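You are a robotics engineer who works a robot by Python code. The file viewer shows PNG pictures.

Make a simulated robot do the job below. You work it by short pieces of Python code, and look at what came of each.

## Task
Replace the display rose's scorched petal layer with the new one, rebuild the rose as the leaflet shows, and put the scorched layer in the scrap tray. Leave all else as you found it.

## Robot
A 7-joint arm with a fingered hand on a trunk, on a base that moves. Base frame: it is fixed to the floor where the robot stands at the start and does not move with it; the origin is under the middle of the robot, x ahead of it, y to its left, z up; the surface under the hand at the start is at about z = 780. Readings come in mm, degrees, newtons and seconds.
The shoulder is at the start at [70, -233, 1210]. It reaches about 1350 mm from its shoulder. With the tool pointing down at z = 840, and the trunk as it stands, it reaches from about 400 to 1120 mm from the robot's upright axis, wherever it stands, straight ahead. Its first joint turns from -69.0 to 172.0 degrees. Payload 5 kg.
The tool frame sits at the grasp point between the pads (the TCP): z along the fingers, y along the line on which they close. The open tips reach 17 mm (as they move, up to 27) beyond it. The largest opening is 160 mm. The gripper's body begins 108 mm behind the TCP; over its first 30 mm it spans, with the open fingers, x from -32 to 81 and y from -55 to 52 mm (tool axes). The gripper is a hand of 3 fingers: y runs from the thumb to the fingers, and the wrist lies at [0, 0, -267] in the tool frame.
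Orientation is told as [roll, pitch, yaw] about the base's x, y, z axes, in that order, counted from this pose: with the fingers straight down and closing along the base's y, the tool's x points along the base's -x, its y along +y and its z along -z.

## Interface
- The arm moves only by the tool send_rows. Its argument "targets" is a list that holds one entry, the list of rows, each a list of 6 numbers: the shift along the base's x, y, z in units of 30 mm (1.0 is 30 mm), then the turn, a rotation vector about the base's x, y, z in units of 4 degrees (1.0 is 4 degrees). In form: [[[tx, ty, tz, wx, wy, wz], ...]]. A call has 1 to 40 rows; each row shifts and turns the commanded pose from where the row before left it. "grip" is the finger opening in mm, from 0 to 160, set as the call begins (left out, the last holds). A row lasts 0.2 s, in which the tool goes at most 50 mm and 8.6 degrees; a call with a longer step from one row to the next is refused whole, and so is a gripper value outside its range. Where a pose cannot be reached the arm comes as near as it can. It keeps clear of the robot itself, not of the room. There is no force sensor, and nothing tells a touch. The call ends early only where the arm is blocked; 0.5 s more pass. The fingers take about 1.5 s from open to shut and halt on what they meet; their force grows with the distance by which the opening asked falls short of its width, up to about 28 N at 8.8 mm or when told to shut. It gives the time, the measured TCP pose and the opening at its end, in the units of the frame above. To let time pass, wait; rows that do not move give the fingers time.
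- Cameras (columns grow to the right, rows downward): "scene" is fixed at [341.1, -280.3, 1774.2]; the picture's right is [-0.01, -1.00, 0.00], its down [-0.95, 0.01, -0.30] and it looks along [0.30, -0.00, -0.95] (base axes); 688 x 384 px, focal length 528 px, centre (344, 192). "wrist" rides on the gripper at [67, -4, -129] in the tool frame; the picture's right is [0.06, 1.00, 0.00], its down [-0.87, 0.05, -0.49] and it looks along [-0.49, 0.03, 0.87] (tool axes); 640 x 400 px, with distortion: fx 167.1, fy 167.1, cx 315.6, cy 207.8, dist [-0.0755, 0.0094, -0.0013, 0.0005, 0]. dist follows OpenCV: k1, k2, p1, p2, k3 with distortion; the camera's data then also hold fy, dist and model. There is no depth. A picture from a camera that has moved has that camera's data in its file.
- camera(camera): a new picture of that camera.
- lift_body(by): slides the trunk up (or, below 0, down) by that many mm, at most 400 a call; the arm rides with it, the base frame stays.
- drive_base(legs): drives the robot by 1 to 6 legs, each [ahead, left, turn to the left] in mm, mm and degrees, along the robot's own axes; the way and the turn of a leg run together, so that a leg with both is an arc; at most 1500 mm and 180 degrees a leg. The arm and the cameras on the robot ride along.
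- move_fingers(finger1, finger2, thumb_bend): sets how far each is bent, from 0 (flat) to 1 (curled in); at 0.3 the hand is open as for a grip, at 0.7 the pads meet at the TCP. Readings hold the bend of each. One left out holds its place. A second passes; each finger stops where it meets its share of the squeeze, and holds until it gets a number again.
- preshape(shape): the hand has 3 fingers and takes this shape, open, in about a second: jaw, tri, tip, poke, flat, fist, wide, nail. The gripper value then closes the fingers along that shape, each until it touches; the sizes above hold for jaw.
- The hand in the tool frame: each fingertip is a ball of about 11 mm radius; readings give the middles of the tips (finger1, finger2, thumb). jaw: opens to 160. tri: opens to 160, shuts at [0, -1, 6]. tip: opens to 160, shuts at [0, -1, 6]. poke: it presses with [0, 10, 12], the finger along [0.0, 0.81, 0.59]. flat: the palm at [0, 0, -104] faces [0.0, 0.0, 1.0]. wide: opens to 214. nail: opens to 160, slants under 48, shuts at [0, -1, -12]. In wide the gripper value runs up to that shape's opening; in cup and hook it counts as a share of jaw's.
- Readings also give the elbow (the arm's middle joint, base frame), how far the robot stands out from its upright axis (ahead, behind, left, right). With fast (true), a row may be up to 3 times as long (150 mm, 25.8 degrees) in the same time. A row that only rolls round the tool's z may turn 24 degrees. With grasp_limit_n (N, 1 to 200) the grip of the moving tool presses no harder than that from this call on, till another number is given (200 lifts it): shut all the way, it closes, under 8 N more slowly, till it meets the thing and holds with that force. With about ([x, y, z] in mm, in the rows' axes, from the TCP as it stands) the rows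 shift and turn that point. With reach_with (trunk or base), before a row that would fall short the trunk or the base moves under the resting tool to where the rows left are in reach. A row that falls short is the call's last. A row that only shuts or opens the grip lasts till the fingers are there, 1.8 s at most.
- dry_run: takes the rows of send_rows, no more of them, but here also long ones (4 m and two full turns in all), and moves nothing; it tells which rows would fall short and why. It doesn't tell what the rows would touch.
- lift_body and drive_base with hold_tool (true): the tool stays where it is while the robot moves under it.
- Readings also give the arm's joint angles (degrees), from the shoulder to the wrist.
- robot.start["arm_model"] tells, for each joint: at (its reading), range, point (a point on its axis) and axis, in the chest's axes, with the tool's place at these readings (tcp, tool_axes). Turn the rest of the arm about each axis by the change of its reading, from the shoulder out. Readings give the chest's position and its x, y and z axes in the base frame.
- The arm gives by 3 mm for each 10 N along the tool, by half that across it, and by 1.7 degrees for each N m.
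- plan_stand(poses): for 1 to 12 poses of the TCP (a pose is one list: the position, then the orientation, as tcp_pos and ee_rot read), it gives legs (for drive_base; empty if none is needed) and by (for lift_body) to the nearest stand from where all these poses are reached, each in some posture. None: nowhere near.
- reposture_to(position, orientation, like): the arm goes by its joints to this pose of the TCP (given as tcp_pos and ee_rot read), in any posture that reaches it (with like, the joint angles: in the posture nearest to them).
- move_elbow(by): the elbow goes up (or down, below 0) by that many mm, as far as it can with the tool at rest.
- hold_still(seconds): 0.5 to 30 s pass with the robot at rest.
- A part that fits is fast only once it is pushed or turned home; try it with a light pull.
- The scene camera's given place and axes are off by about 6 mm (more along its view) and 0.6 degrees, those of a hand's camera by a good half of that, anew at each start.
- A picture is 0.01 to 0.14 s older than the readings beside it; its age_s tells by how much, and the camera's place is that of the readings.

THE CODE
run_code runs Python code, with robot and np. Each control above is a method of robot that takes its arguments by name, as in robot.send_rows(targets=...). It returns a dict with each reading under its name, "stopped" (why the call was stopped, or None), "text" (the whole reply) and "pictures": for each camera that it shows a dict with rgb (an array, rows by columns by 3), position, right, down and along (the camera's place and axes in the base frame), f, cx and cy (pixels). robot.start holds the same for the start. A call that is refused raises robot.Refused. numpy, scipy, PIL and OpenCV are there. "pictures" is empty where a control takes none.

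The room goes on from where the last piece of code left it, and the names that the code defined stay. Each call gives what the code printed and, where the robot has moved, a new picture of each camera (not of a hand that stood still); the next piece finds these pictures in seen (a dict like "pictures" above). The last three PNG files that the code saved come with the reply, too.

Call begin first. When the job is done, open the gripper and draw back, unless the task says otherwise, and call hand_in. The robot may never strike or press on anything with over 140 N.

Request:
begin()

```text
The code runs in /workdir/runs/start0.
time_s: 0.0
tcp_pos: [600.3, -517.7, 1153.6]
ee_rot: [0.0, 0.0, -0.1]
opening: 159.9
shape: jaw
bend: [0.3, 0.3, 0.3]
fingertips: [[14.8, 89.6, 6.4], [-14.3, 90.5, 6.7], [0.2, -93.1, 4.3]]
joint angles: [-10.9, 132.6, 15.7, 113.5, -71.3, 37.6, 40.3]
elbow: [179.9, -638.2, 1582.7]
trunk travel left (down, up): [-600.0, 340.0]
robot x, y, heading: [-1.5, -1.5, 0.1]
stands out: [663.0, 280.0, 280.0, 749.0]
chest position: [3.3, -6.2, 1209.7]
chest axes: [[1.0, 0.0, -0.0027], [0.0, 1.0, 0.0052], [0.0027, -0.0052, 1.0]]
at 0 s; pictures: scene, wrist
```

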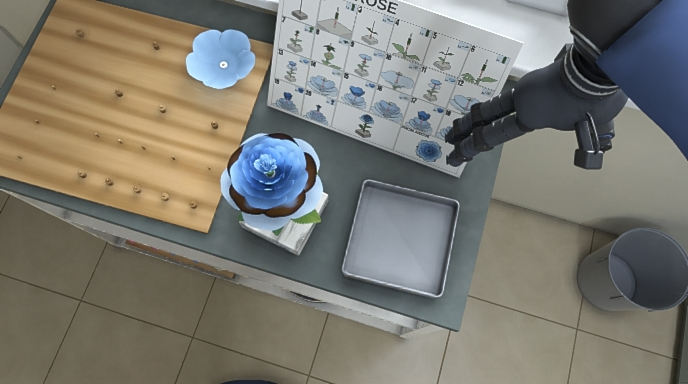

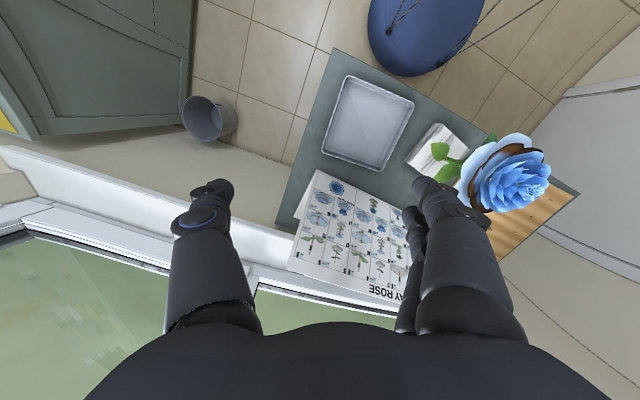

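```python
from PIL import Image
import cv2, json
print(robot.start.keys())
print(robot.start['arm_model'])
p=robot.start['pictures']
for k,v in p.items():
    print(k,{a:b for a,b in v.items() if a!='rgb'})
def save(img,name,box=None,s=3):
    im=Image.fromarray(np.asarray(img).astype(np.uint8))
    if box: im=im.crop(box)
    im=im.resize((int(im.width*s),int(im.height*s)),Image.LANCZOS)
    im.save(name)
save(p['scene']['rgb'],'a.png',(260,0,530,185),5)
save(p['scene']['rgb'],'b.png',(0,0,350,270),4)
save(p['wrist']['rgb'],'c.png',(270,100,600,320),4)
```

```text
dict_keys(['stopped', 'text', 'time_s', 'tcp_pos', 'ee_rot', 'opening', 'shape', 'bend', 'fingertips', 'joint angles', 'elbow', 'trunk travel left (down, up)', 'robot x, y, heading', 'stands out', 'chest position', 'chest axes', 'pictures', 'arm_model'])
{'at': [-10.94, 132.6, 15.69, 113.54, -71.35, 37.64, 40.27], 'range': [[-66.0, 170.0], [-23.0, 147.0], [-147.0, 147.0], [2.0, 144.0], [-84.0, 84.0], [-115.0, 115.0], [-172.0, 172.0]], 'point': [[66.7, -139.0, 1.4], [66.7, -227.0, 1.9], [88.1, -350.4, 114.6], [174.9, -631.5, 378.0], [554.9, -458.8, 293.6], [592.4, -503.4, 219.6], [592.6, -503.9, 164.6]], 'axis': [[0.0, -1.0, 0.0052], [-0.9823, 0.001, 0.1871], [0.1266, -0.7327, 0.6687], [-0.133, 0.6555, 0.7434], [0.5087, -0.5986, 0.6188], [0.7634, 0.6459, -0.0027], [0.0046, -0.0096, -0.9999]], 'slides': [False, False, False, False, False, False, False], 'tcp': [593.6, -506.0, -47.1], 'tool_axes': [[-1.0, 0.0005, -0.0046], [0.0005, 1.0, -0.0096], [0.0046, -0.0096, -0.9999]]}
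scene {'position': array([ 341.1, -280.3, 1774.2]), 'right': array([-0.0104, -0.9999,  0.    ]), 'down': array([-0.9532,  0.0099, -0.3021]), 'along': array([ 0.3021, -0.0031, -0.9533]), 'f': 527.5, 'cx': 344.0, 'cy': 192.0, 'age_s': 0.114}
wrist {'position': array([ 533.8, -521.4, 1281.7]), 'right': array([-6.110e-02,  9.981e-01,  3.000e-04]), 'down': array([0.8693, 0.0531, 0.4915]), 'along': array([ 0.4906,  0.0303, -0.8709]), 'f': 167.1, 'cx': 315.6, 'cy': 207.8, 'fy': 167.1, 'dist': array([-0.0755,  0.0094, -0.0013,  0.0005,  0.    ]), 'model': 'radial', 'age_s': 0.114}
at 0 s; pictures: a.png, b.png, c.png
```

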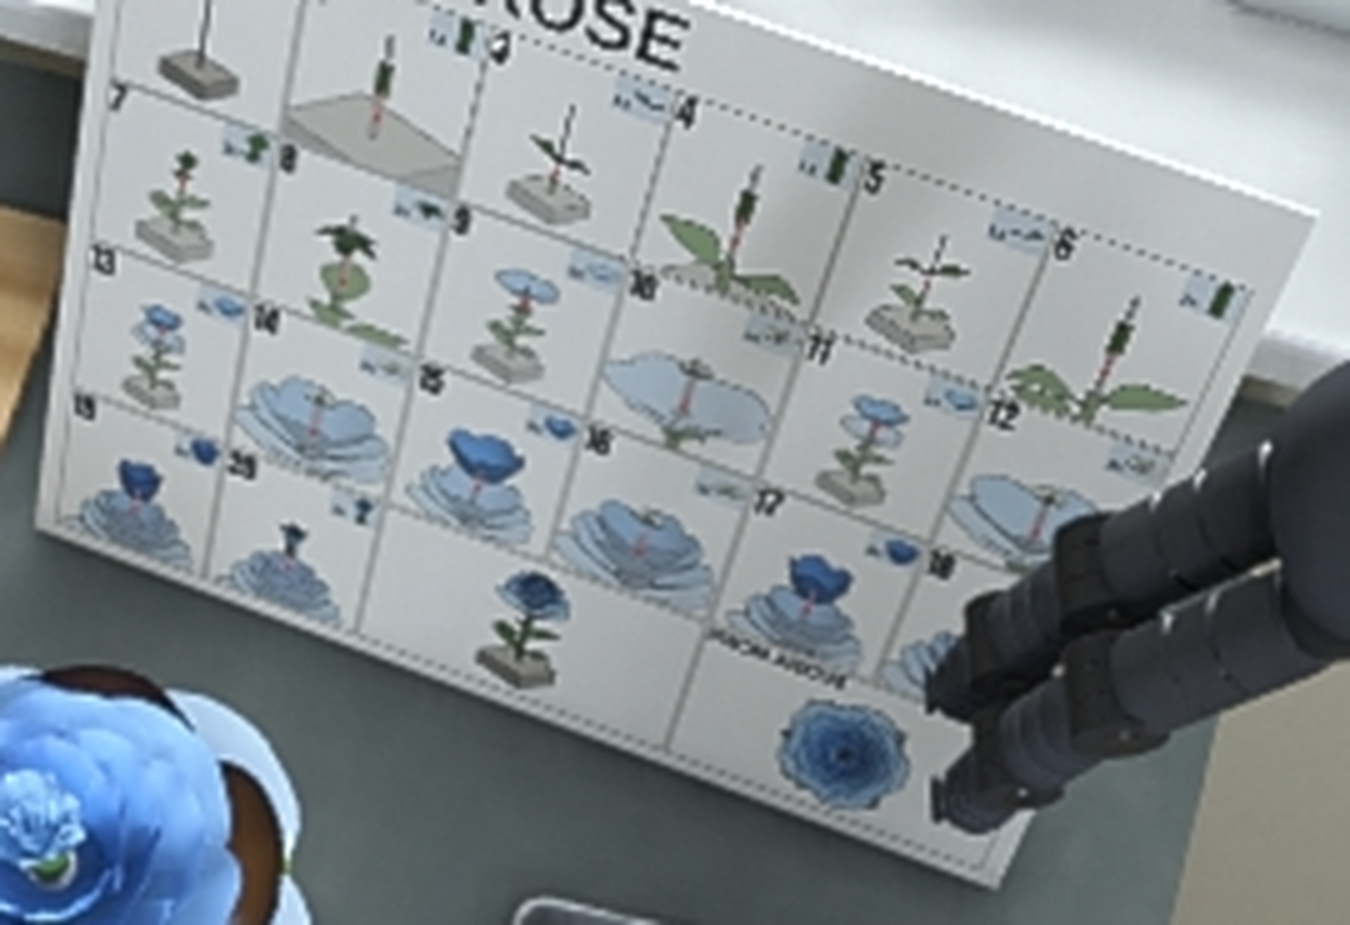

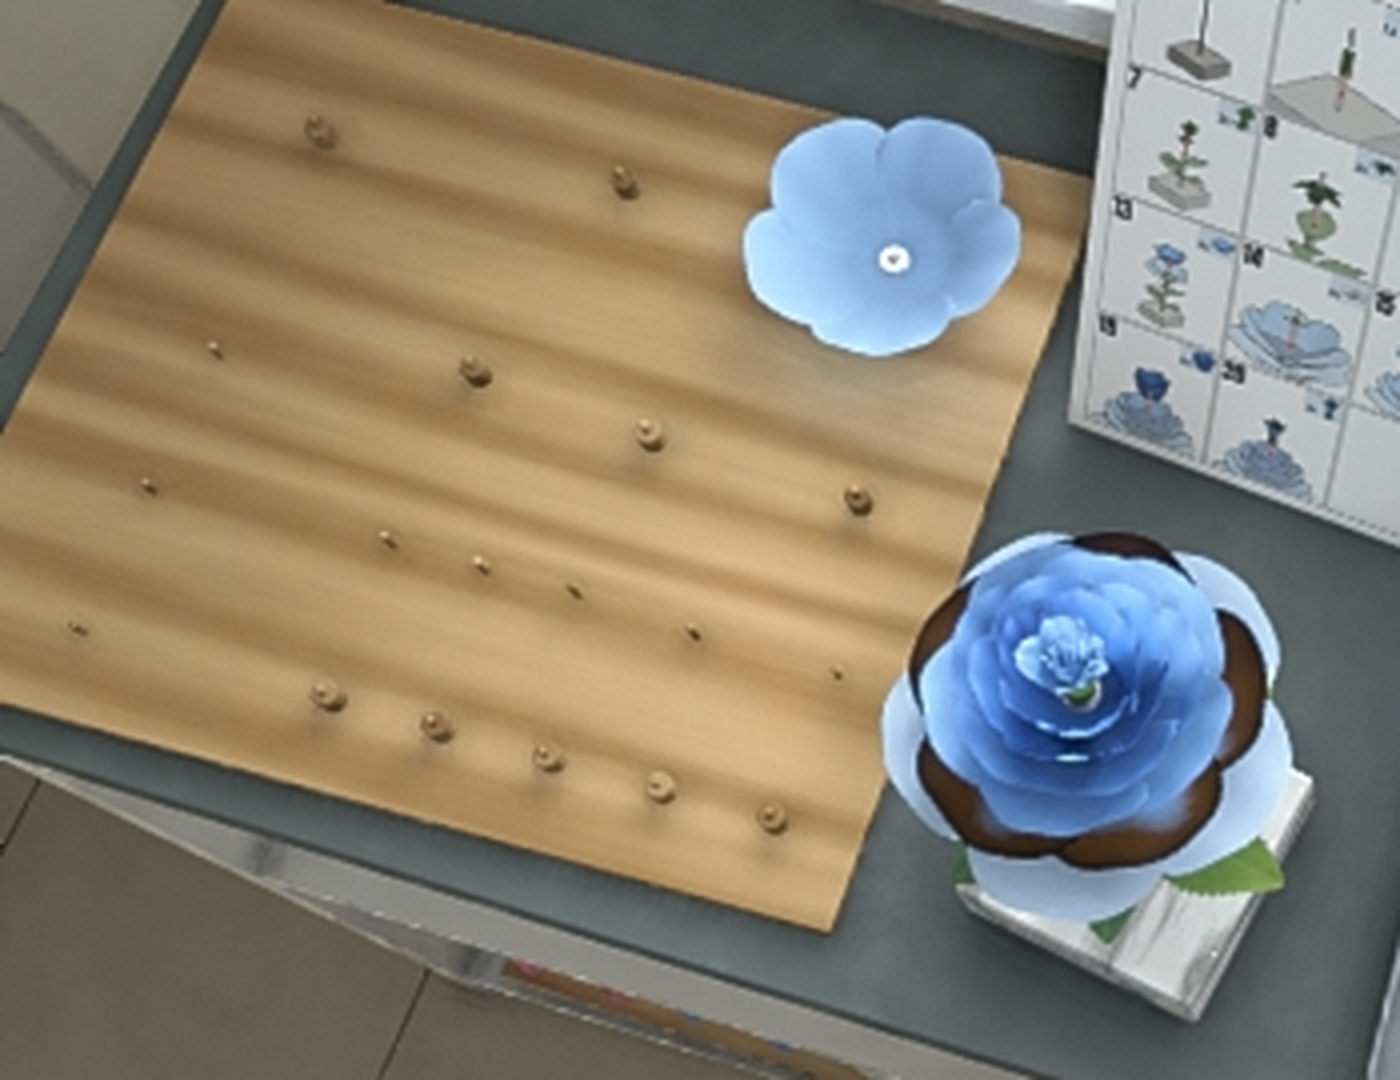

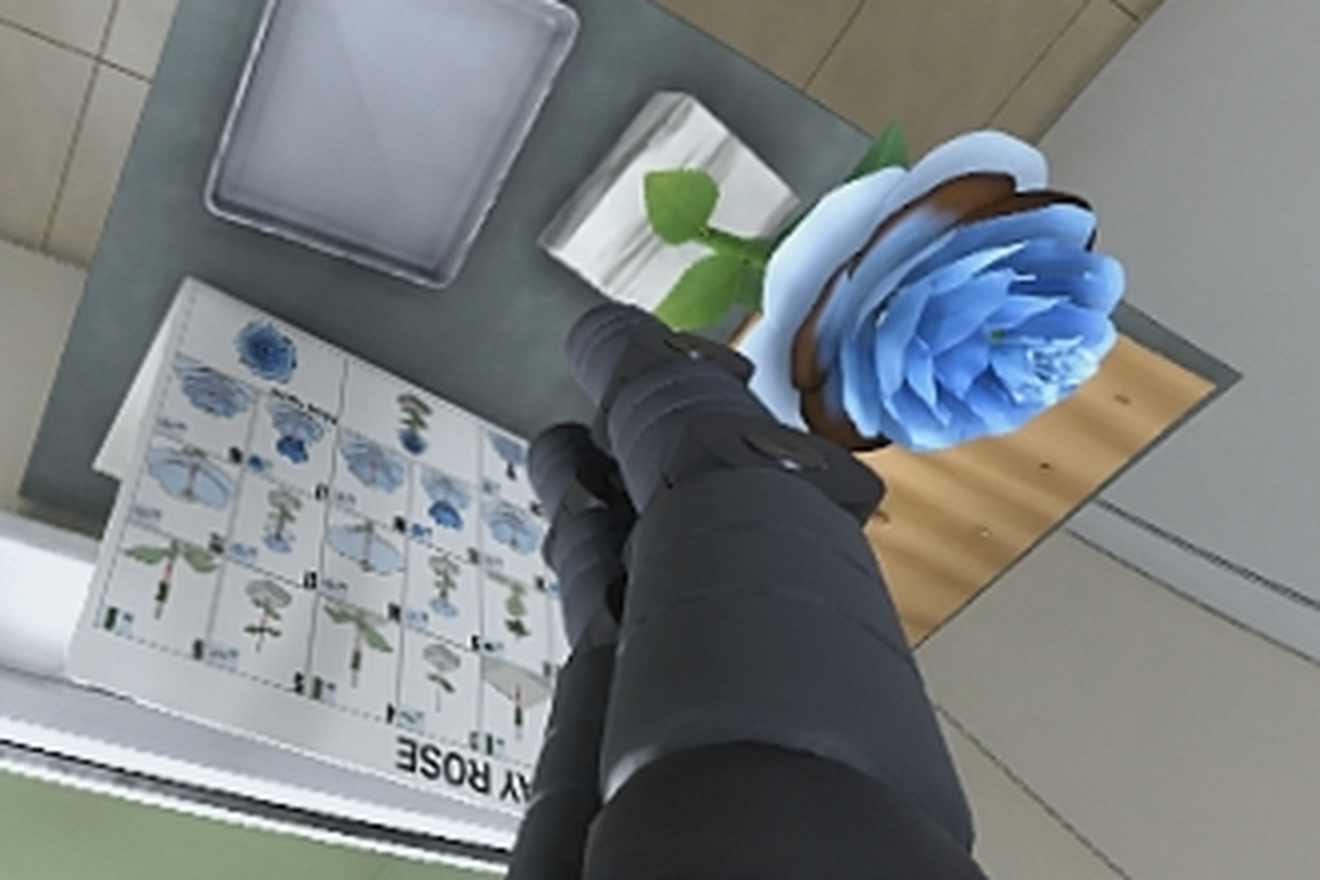

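```python
from scipy.spatial.transform import Rotation as Rot
np.set_printoptions(precision=1,suppress=True,linewidth=150)
R0=np.diag([-1.,1,-1])
def Rof(e): return Rot.from_euler('xyz',e,degrees=True).as_matrix()@R0
def eof(R): return Rot.from_matrix(R@R0.T).as_euler('xyz',degrees=True)
def KD(c):
    K=np.array([[c['f'],0,c['cx']],[0,c.get('fy',c['f']),c['cy']],[0,0,1.]])
    return K,np.array(c.get('dist',np.zeros(5)),float)
def CR(c):
    M=np.array([c['right'],c['down'],c['along']],float)
    u,s,vt=np.linalg.svd(M); return u@vt
def ray(c,uv):
    K,D=KD(c)
    n=cv2.undistortPointsIter(np.array([[uv]],float),K,D,None,None,(3,100,1e-9))[0,0]
    d=CR(c).T@np.array([n[0],n[1],1]); return np.array(c['position'],float),d/np.linalg.norm(d)
def onz(c,uv,z):
    o,d=ray(c,uv); return o+d*(z-o[2])/d[2]
def proj(c,P):
    K,D=KD(c); P=np.atleast_2d(np.array(P,float))
    Q=(P-c['position'])@CR(c).T
    return cv2.projectPoints(Q,np.zeros(3),np.zeros(3),K,D)[0][:,0]
def tri(obs):
    A=np.zeros((3,3));b=np.zeros(3);rs=[]
    for c,uv in obs:
        o,d=ray(c,uv);M=np.eye(3)-np.outer(d,d);A+=M;b+=M@o;rs.append((o,M))
    P=np.linalg.solve(A,b)
    return P,[round(float(np.linalg.norm(M@(P-o))),1) for o,M in rs]
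S0=p['scene'];W0=p['wrist']
print('bud',tri([(S0,(265.5,163)),(W0,(270+1065/4,100+365/4))]))
print('tray corner',tri([(S0,(364,181)),(W0,(270+445/4,100+285/4))]))
print('leaflet corner',tri([(S0,(460,177)),(W0,(270+188/4,100+278/4))]))
print('leaflet top corner',tri([(S0,(523,42.5)),(W0,(270+70/4,100+680/4))]))
print('base corner',tri([(S0,(299,254)),(W0,(270+680/4,100+92/4))]))
for n,uv in dict(t1=(460,331),t2=(0,189),b1=(208,232),b2=(272,45),b3=(58,0),new=(223.5,64.5),tray=(401,238),l1=(268,106)).items(): print(n,onz(S0,uv,780))
pegs_px=[(320,135),(625,187),(476,374),(650,436),(858,501),(216,352),(150,489),(388,542),(481,566),(575,593),(694,634),(838,675),(78,630),(329,698),(436,728),(547,760),(660,789),(773,819)]
for q in pegs_px: print(q,onz(S0,(q[0]/4,q[1]/4),795))
```

```text
bud (array([ 606. , -171.4, 1070.2]), [2.5, 2.5])
tray corner (array([ 665.8, -322.3,  813.8]), [1.3, 1.3])
leaflet corner (array([ 674.1, -508.5,  809.1]), [0.9, 0.9])
leaflet top corner (array([ 810.4, -563.5, 1055.3]), [2.8, 2.8])
base corner (array([ 524.3, -200.3,  821.4]), [0.9, 0.9])
t1 [ 387.9 -492.4  780. ]
t2 [669.5 397.7 780. ]
b1 [577.9 -20.1 780. ]
b2 [ 992.2 -130.9  780. ]
b3 [1112.9  350.9  780. ]
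new [945.2 -28.5 780. ]
tray [ 562.2 -392.2  780. ]
l1 [ 845.9 -127.1  780. ]
(320, 135) [1014.5  280.9  795. ]
(625, 187) [980.6 113.7 795. ]
(476, 374) [870.1 180.  795. ]
(650, 436) [833.7  86.6 795. ]
(858, 501) [796.2 -22.3 795. ]
(216, 352) [884.3 316.5 795. ]
(150, 489) [806.6 337.9 795. ]
(388, 542) [776.  213.1 795. ]
(481, 566) [762.5 164.7 795. ]
(575, 593) [747.3 116.  795. ]
(694, 634) [724.8  54.6 795. ]
(838, 675) [702.3 -18.4 795. ]
(78, 630) [730.1 361.  795. ]
(329, 698) [692.9 231.2 795. ]
(436, 728) [676.7 176.6 795. ]
(547, 760) [659.7 120.5 795. ]
(660, 789) [644.3  64.1 795. ]
(773, 819) [628.6   8.1 795. ]
at 0 s; pictures: none, as the robot has not moved
```

```python
ST={'r':robot.start}
CMD={'p':np.array(robot.start['tcp_pos'],float),'R':Rof(robot.start['ee_rot'])}
def upd(r,quiet=False):
    ST['r']=r
    if not quiet:
        print('t',r['time_s'],'tcp',r['tcp_pos'],'rot',r['ee_rot'],'open',r['opening'],'stop',r['stopped'],'J',r['joint angles'])
    return r
def sync():
    CMD['p']=np.array(ST['r']['tcp_pos'],float);CMD['R']=Rof(ST['r']['ee_rot'])
def mkrows(wps,v=30,w=6,p0=None,Rs=None):
    p0=CMD['p'].copy() if p0 is None else np.array(p0,float); Rs=CMD['R'].copy() if Rs is None else Rs
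    rows=[]
    for P,R in wps:
        P=p0 if P is None else np.array(P,float)
        if R is None: R=Rs
        elif np.shape(R)==(3,): R=Rof(R)
        rv=Rot.from_matrix(R@Rs.T).as_rotvec(degrees=True); d=P-p0
        n=int(max(1,np.ceil(np.linalg.norm(d)/v-1e-6),np.ceil(np.linalg.norm(rv)/w-1e-6)))
        rows+=[list(map(float,np.r_[d/n/30,rv/n/4]))]*n
        p0=P;Rs=R
    return rows,p0,Rs
def path(wps,v=30,w=6,quiet=False,**kw):
    rows,P,R=mkrows(wps,v,w)
    for i in range(0,len(rows),40):
        r=robot.send_rows(targets=[rows[i:i+40]],**kw)
        if r['stopped']:
            upd(r);print(r['text']);sync();raise RuntimeError('stopped')
    CMD['p']=P;CMD['R']=R
    upd(r,quiet)
    e=np.array(r['tcp_pos'])-P
    if np.linalg.norm(e)>2.5: print('  ERR',e)
    return r
def go(P=None,R=None,**kw): return path([(P,R)],**kw)
def dry(wps,v=45,w=8):
    rows,P,R=mkrows(wps,v,w); r=robot.dry_run(targets=[rows[:40]]); print(r['text']); return r
def Ryp(yaw,pitch=0,roll=0): return Rof([roll,pitch,yaw])
def cam(n): 
    return robot.camera(camera=n)['pictures'][n]
dry([((640,-450,1080),Ryp(-24,-30)),((715,-420,945),None)])
```

```text
every row is in reach
fingertips at the last pose, as now bent (base frame): [[741.0, -333.0, 933.0], [765.0, -344.0, 948.0], [678.0, -504.0, 942.0]]
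at 0 s; pictures: scene, wrist
```

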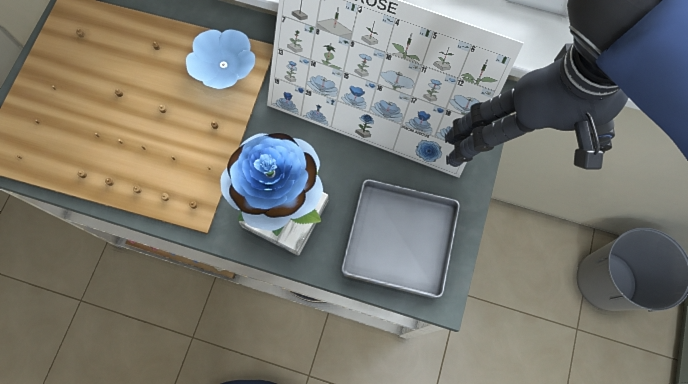

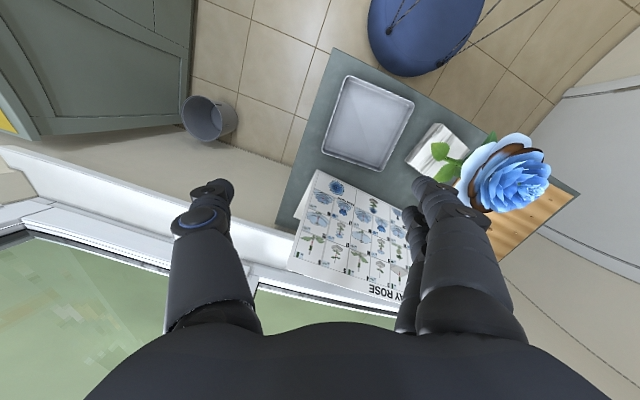

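```python
r=path([((640,-460,1080),Ryp(-24,-30)),((690,-430,980),None)])
save(np.rot90(r['pictures']['wrist']['rgb'],2),'a.png',(100,60,540,360),3)
```

```text
t 3.3 tcp [689.9, -427.0, 981.0] rot [0.2, -29.7, -24.0] open 160.0 stop None J [-30.8, 133.6, 22.8, 130.9, -54.5, -12.7, 90.9]
  ERR [-0.1  3.   1. ]
Traceback (most recent call last):
  File "code4", line 3, in <module>
    save(np.rot90(r['pictures']['wrist']['rgb'],2),'a.png',(100,60,540,360),3)
                  ~~~~~~~~~~~~~^^^^^^^^^
KeyError: 'wrist'
at 3 s; pictures: scene, wrist
```

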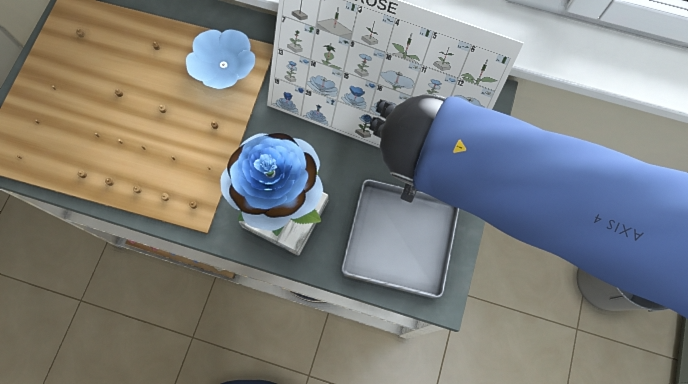

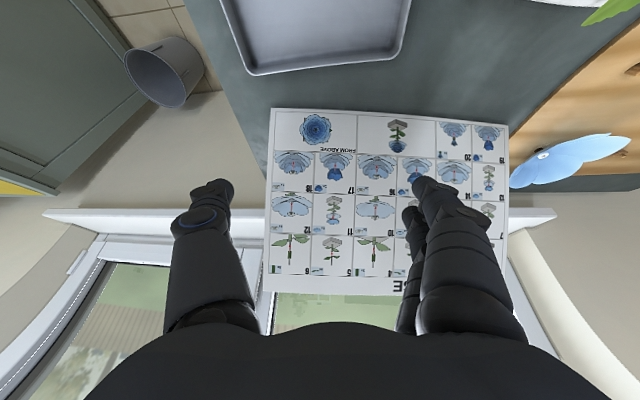

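```python
W1=seen['wrist'];S1=seen['scene']
print(ST['r']['text'])
save(np.rot90(W1['rgb'],2),'a.png',(110,90,400,310),4)
a,e=tri([(S0,(460,177)),(W0,(270+188/4,100+278/4)),(W1,(271,108))]);print(a,e)
b,e=tri([(S0,(523,42.5)),(W0,(270+70/4,100+680/4)),(W1,(263,291))]);print(b,e)
c,e=tri([(S0,(267,105.5)),(W1,(509,125))]);print(c,e)
n=np.cross(b-a,c-a);n/=np.linalg.norm(n);print(n*100,np.dot(n,W1['position']-a),np.dot(n,CMD['p']-a))
print(tri([(S0,(364,181)),(W0,(270+445/4,100+285/4)),(W1,(398,57))]))
print('new',tri([(S0,(223.5,64.5)),(W1,(543,156))]))
```

```text
time_s: 3.3
tcp_pos: [689.9, -427.0, 981.0]
ee_rot: [0.2, -29.7, -24.0]
opening: 160.0
shape: jaw
bend: [0.3, 0.3, 0.3]
fingertips: [[14.4, 90.0, 5.5], [-15.6, 90.1, 6.1], [0.2, -93.1, 4.3]]
joint angles: [-30.8, 133.6, 22.8, 130.9, -54.5, -12.7, 90.9]
elbow: [304.7, -632.1, 1534.7]
joints allow a turn about the tool's z of: [80.0, -260.0]
trunk travel left (down, up): [-600.0, 340.0]
robot x, y, heading: [-1.5, -1.5, 0.1]
stands out: [758.0, 280.0, 280.0, 736.0]
chest position: [3.9, -5.2, 1208.4]
chest axes: [[1.0, 0.0002, -0.0033], [-0.0002, 1.0, 0.0048], [0.0033, -0.0048, 1.0]]
[ 681.2 -509.7  786.6] [4.2, 2.1, 2.4]
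[ 820.4 -566.6 1043.7] [4.3, 3.7, 1.4]
[ 837.4 -125.4  792.2] [3.5, 3.5]
[-80.2  31.9  50.5] 263.24792834709496 115.96399258592524
(array([ 666. , -322.1,  815.1]), [0.8, 2.0, 1.3])
new (array([923.2, -34.4, 809.9]), [3.9, 3.9])
at 3 s; pictures: a.png
```

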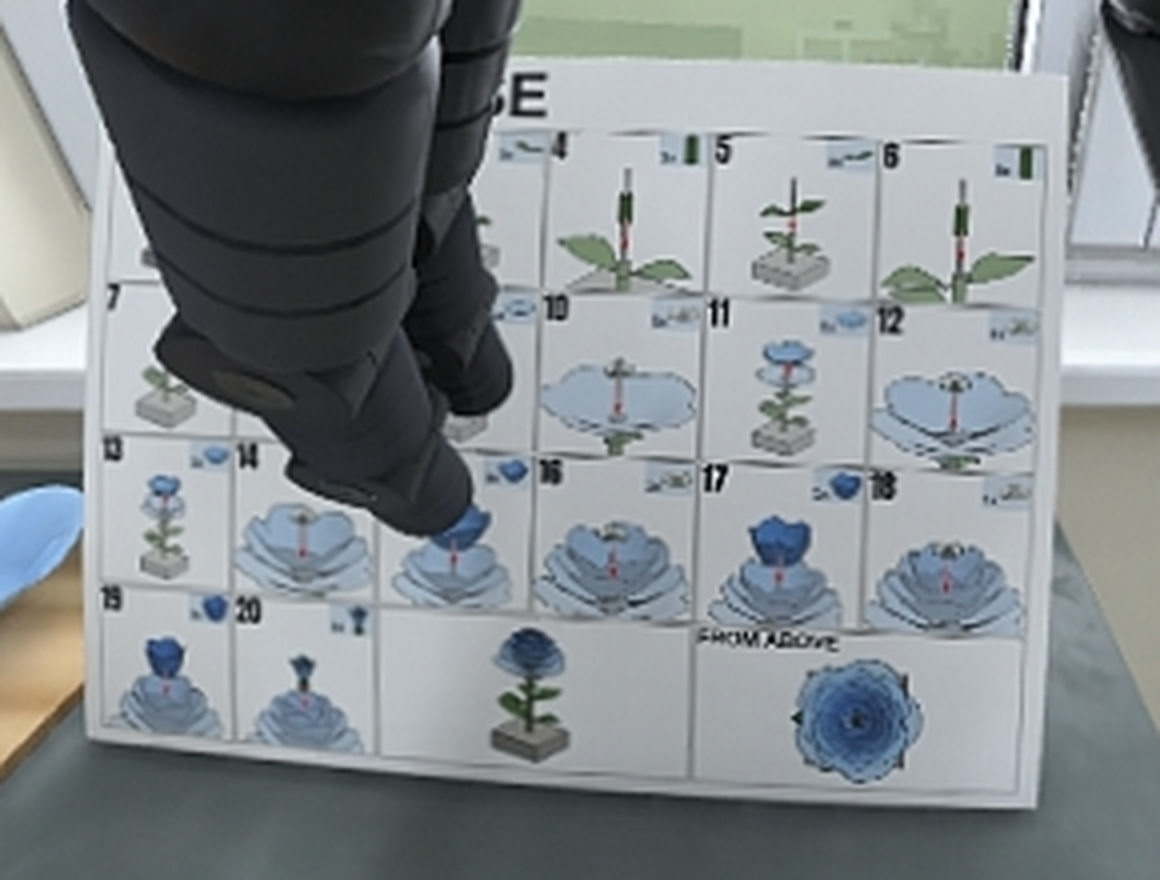

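```python
LA,LB,LC,LN=a,b,c,n
ex=(LC-LA)/np.linalg.norm(LC-LA); eu=np.cross(LN,ex)*-1
eu*=np.sign(eu[2]); print(ex*100,eu*100)
def rect(c,name,u0=420,u1=0,v0=0,v1=300,s=3):
    U,V=np.meshgrid(np.arange(u0,u1,-1/s),np.arange(v1,v0,-1/s))
    P=LA+U[...,None]*ex+V[...,None]*eu
    uv=proj(c,P.reshape(-1,3)).reshape(*U.shape,2).astype(np.float32)
    im=cv2.remap(c['rgb'],uv[...,0],uv[...,1],cv2.INTER_CUBIC)
    Image.fromarray(im).save(name)
P=LA+ex*95+eu*125+LN*42
print(P)
go(P,Ryp(-22,-35),v=20)
W2=cam('wrist'); rect(W2,'a.png',260,-10,-10,230,5)
```

```text
[37.6 92.6  1.4] [ 46.3 -20.1  86.3]
[ 741.2 -433.4  917. ]
t 5.2 tcp [741.8, -431.3, 917.8] rot [-0.1, -34.8, -22.1] open 160.0 stop None J [-40.8, 135.1, 22.9, 126.5, -48.5, -23.7, 87.7]
at 5 s; pictures: scene, wrist, a.png
```

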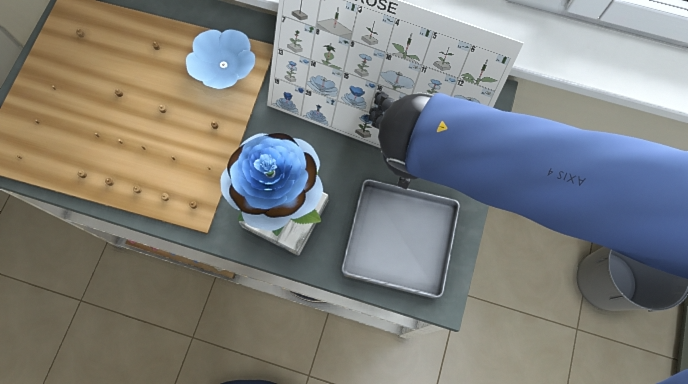

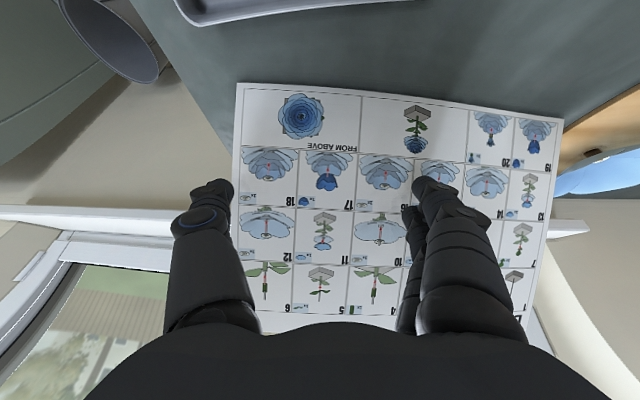

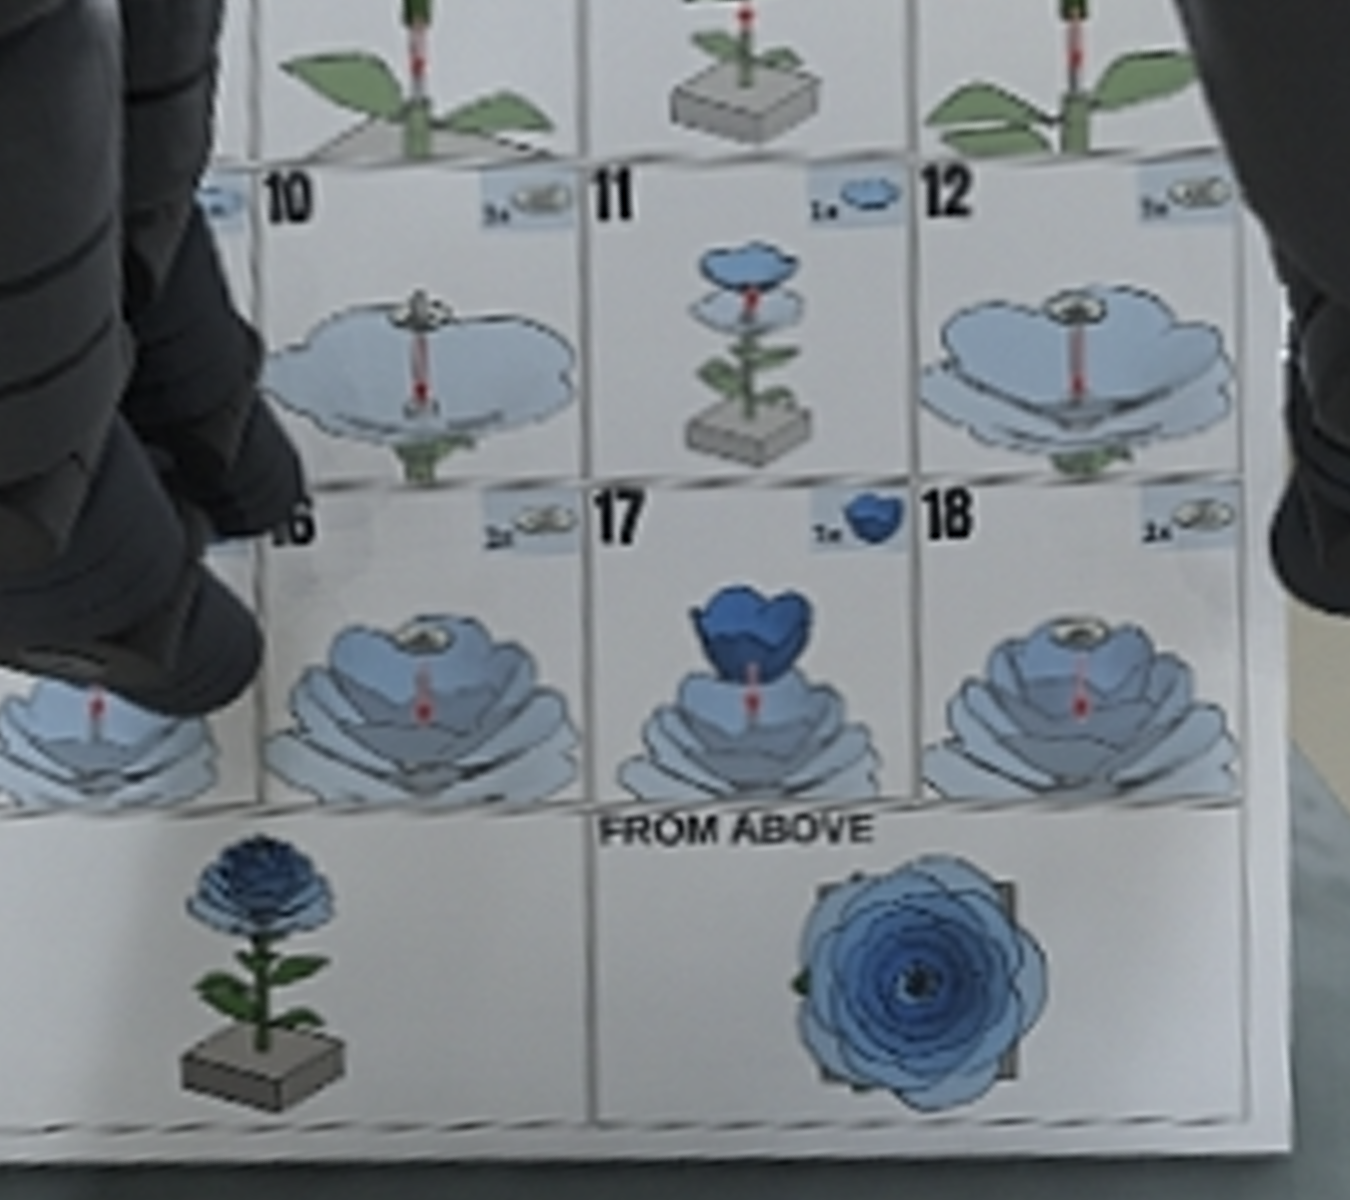

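```python
rect(W2,'a.png',425,170,-10,230,5)
P=LA+ex*95+eu*110+LN*110
go(P,Ryp(-22,-42))
def rollz(deg,step=15):
    n=int(np.ceil(abs(deg)/step)); z=CMD['R'][:,2]
    rows=[[0,0,0]+list(map(float,z*deg/n/4))]*n
    r=robot.send_rows(targets=[rows]); CMD['R']=Rot.from_rotvec(z*deg,degrees=True).as_matrix()@CMD['R']; upd(r); return r
rollz(-180)
print(eof(CMD['R']))
```

```text
t 6.3 tcp [680.2, -408.3, 938.7] rot [0.1, -41.9, -22.0] open 160.0 stop None J [-39.5, 134.0, 24.9, 137.9, -56.2, -36.0, 97.9]
t 9.8 tcp [678.6, -407.1, 939.8] rot [0.2, 41.9, 158.1] open 160.0 stop None J [-38.8, 136.0, 23.2, 138.0, -54.6, -35.7, -81.3]
[ -0.  42. 158.]
at 10 s; pictures: scene, wrist, a.png
```

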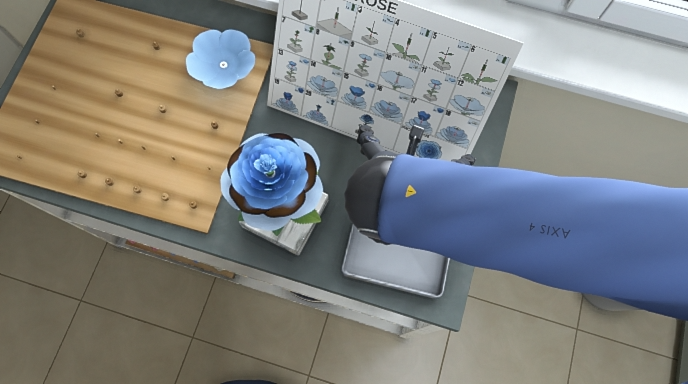

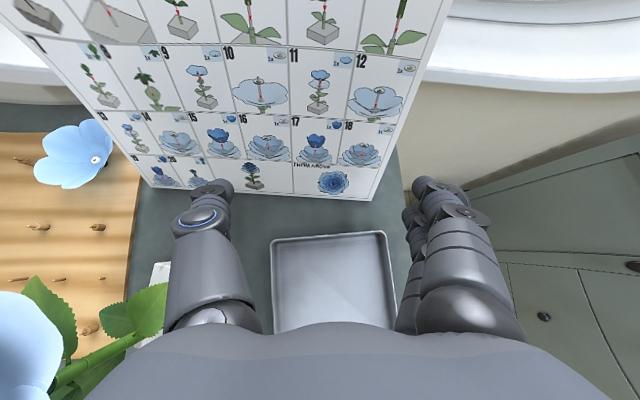

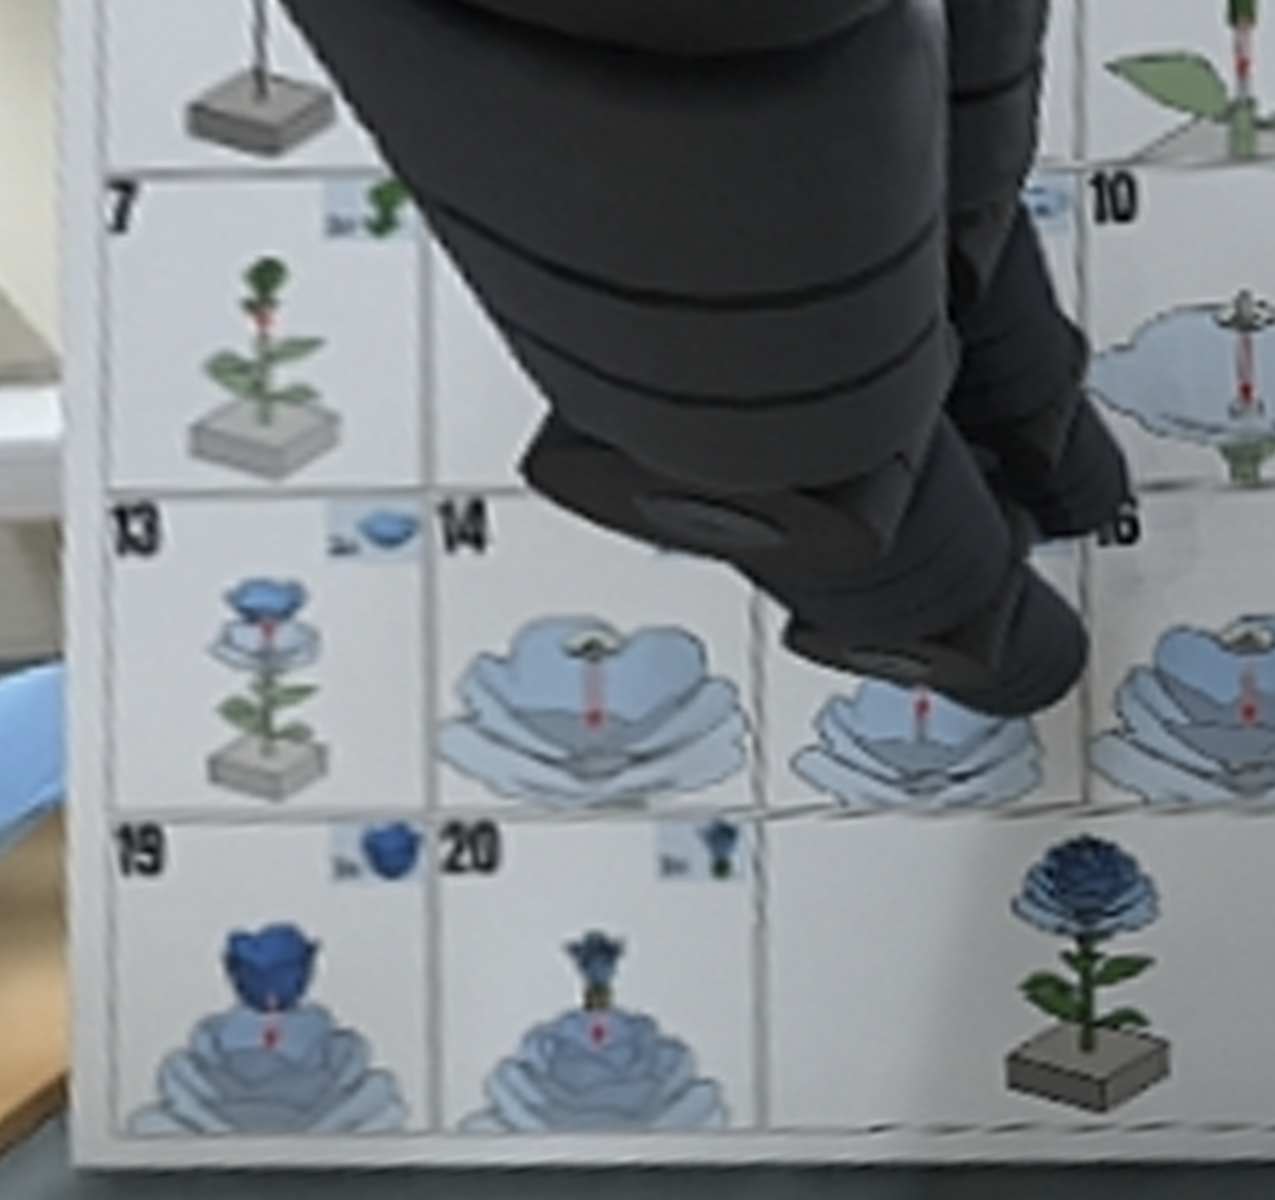

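```python
P=LA+ex*92+eu*62+LN*40
go(P,None,v=20)
W3=cam('wrist'); rect(W3,'a.png',260,-10,-10,230,5); rect(W3,'b.png',425,170,-10,230,5)
```

```text
t 11.3 tcp [710.8, -422.3, 862.9] rot [0.3, 41.9, 158.1] open 160.0 stop None J [-48.7, 134.7, 23.0, 131.7, -48.4, -41.7, -87.7]
  ERR [-1.7  1.9  1.4]
at 11 s; pictures: scene, wrist, a.png, b.png
```

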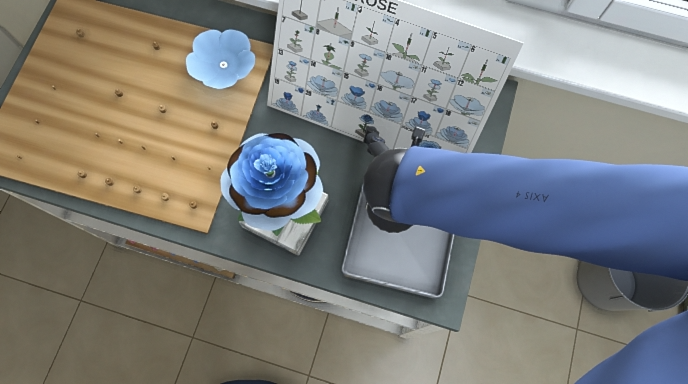

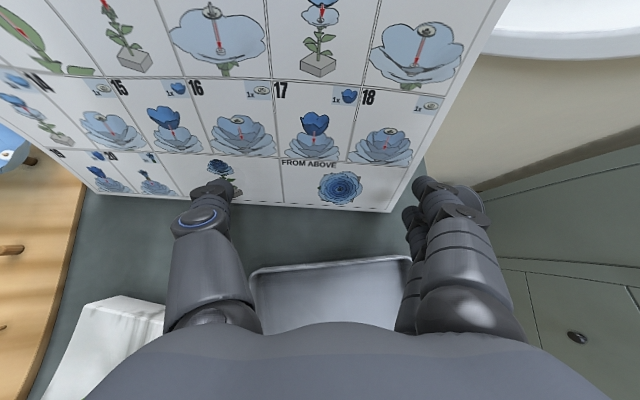

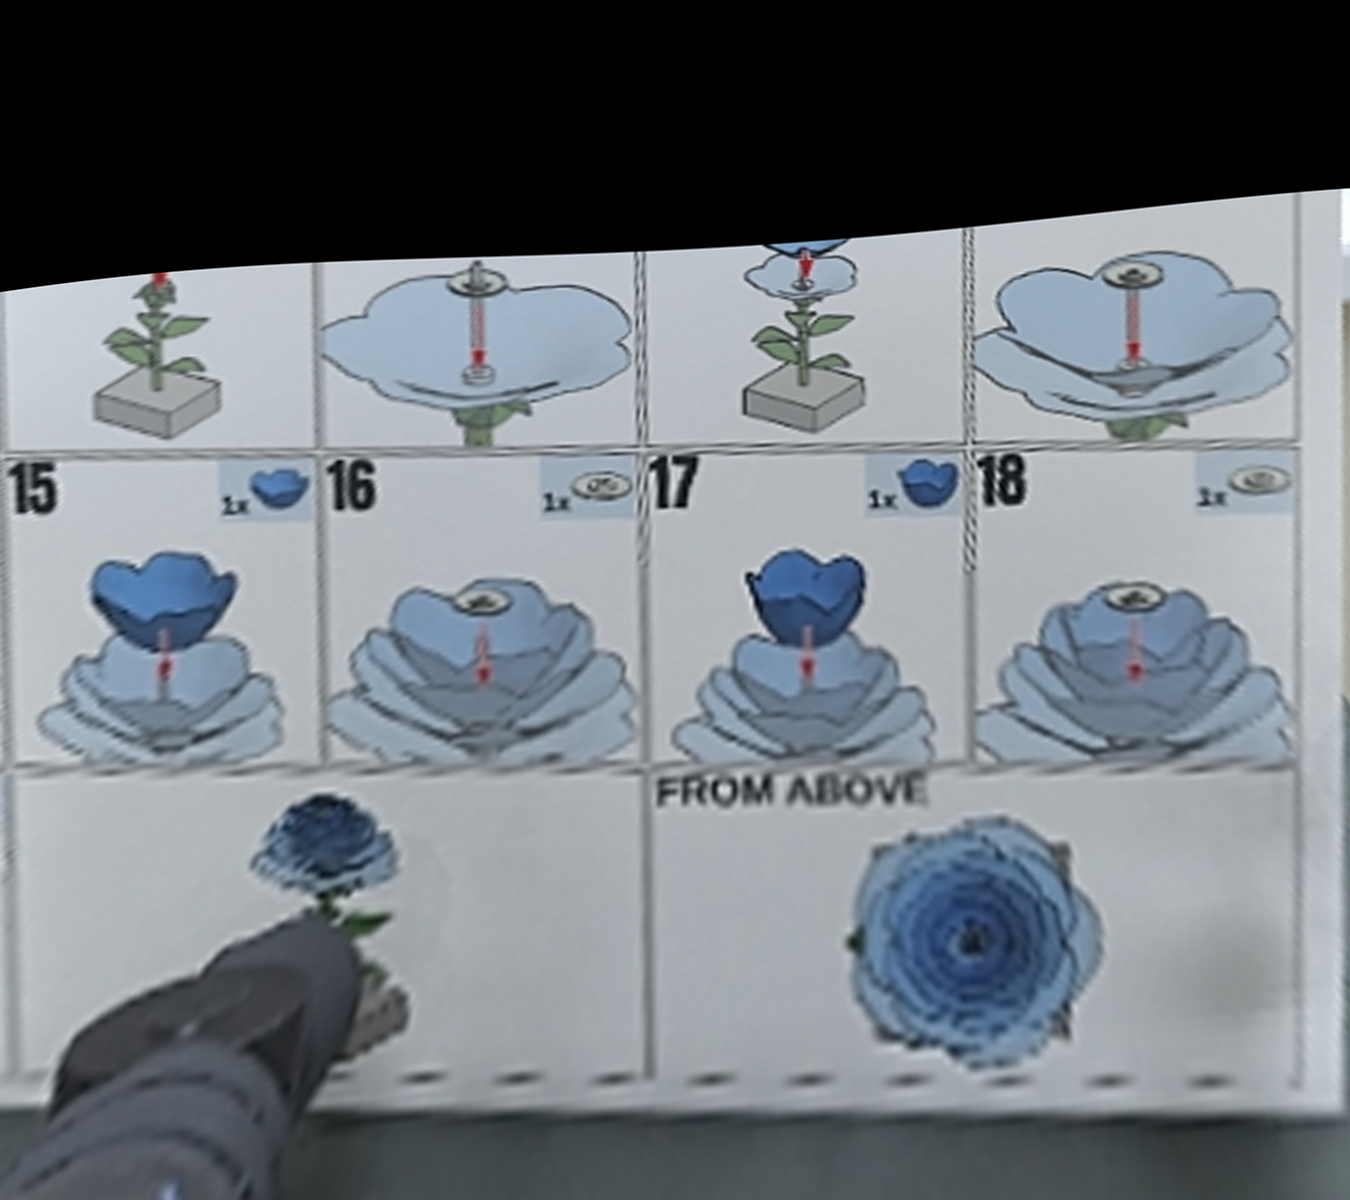

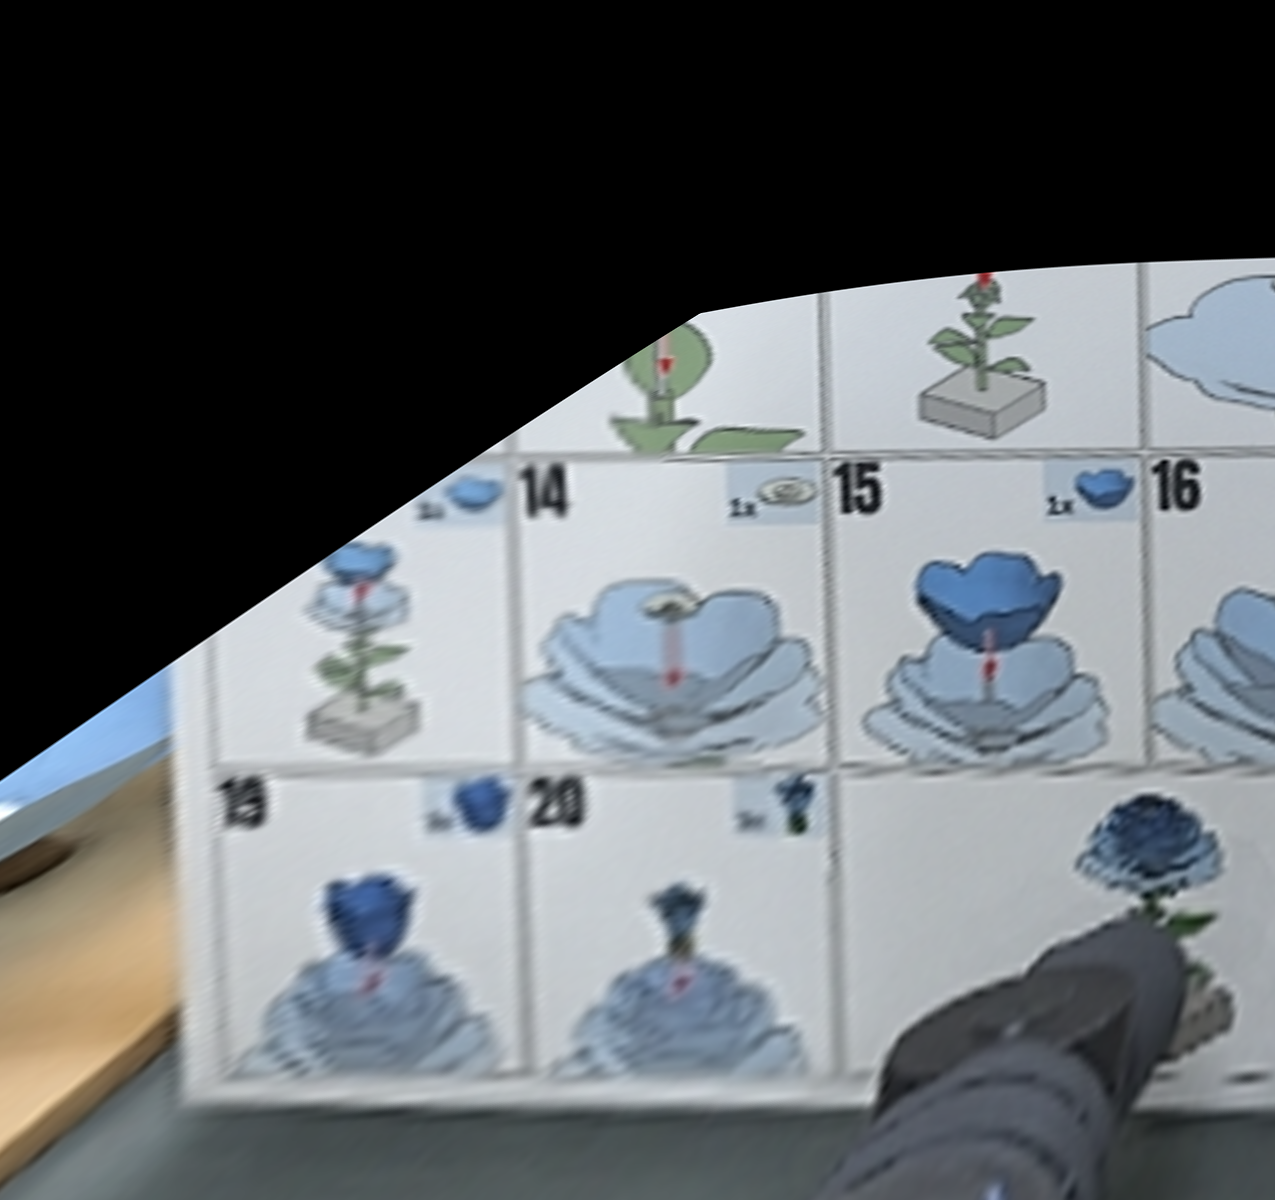

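```python
go(LA+ex*92+eu*130+LN*120,None)
go((640,-430,1080),Ryp(158,20))
rollz(180)
go((620,-400,1170),Ryp(0,0))
go((640,-171,1150),Ryp(0,0))
W4=cam('wrist'); save(W4['rgb'],'a.png',(215,60,415,260),5)
```

```text
t 12.6 tcp [678.2, -411.3, 960.5] rot [-0.1, 41.9, 158.2] open 160.0 stop None J [-35.8, 135.2, 23.1, 138.2, -55.2, -33.2, -82.3]
t 14.1 tcp [639.7, -430.5, 1081.8] rot [-0.2, 19.8, 158.3] open 160.0 stop None J [-17.7, 130.6, 24.6, 129.4, -62.1, 9.7, -96.0]
t 17.0 tcp [639.1, -429.1, 1080.5] rot [0.2, -20.0, -22.2] open 160.0 stop None J [-21.6, 126.5, 31.7, 129.4, -68.6, 8.4, 84.1]
t 18.4 tcp [618.6, -399.2, 1171.6] rot [0.1, 0.1, 0.1] open 160.0 stop None J [-18.7, 135.8, 30.9, 116.4, -71.5, 39.4, 53.1]
t 20.4 tcp [637.8, -171.2, 1151.4] rot [-0.1, 0.2, 0.1] open 160.0 stop None J [-35.4, 147.1, 55.0, 117.7, -68.6, 38.2, 77.9]
  ERR [-2.2 -0.2  1.4]
at 20 s; pictures: scene, wrist, a.png
```

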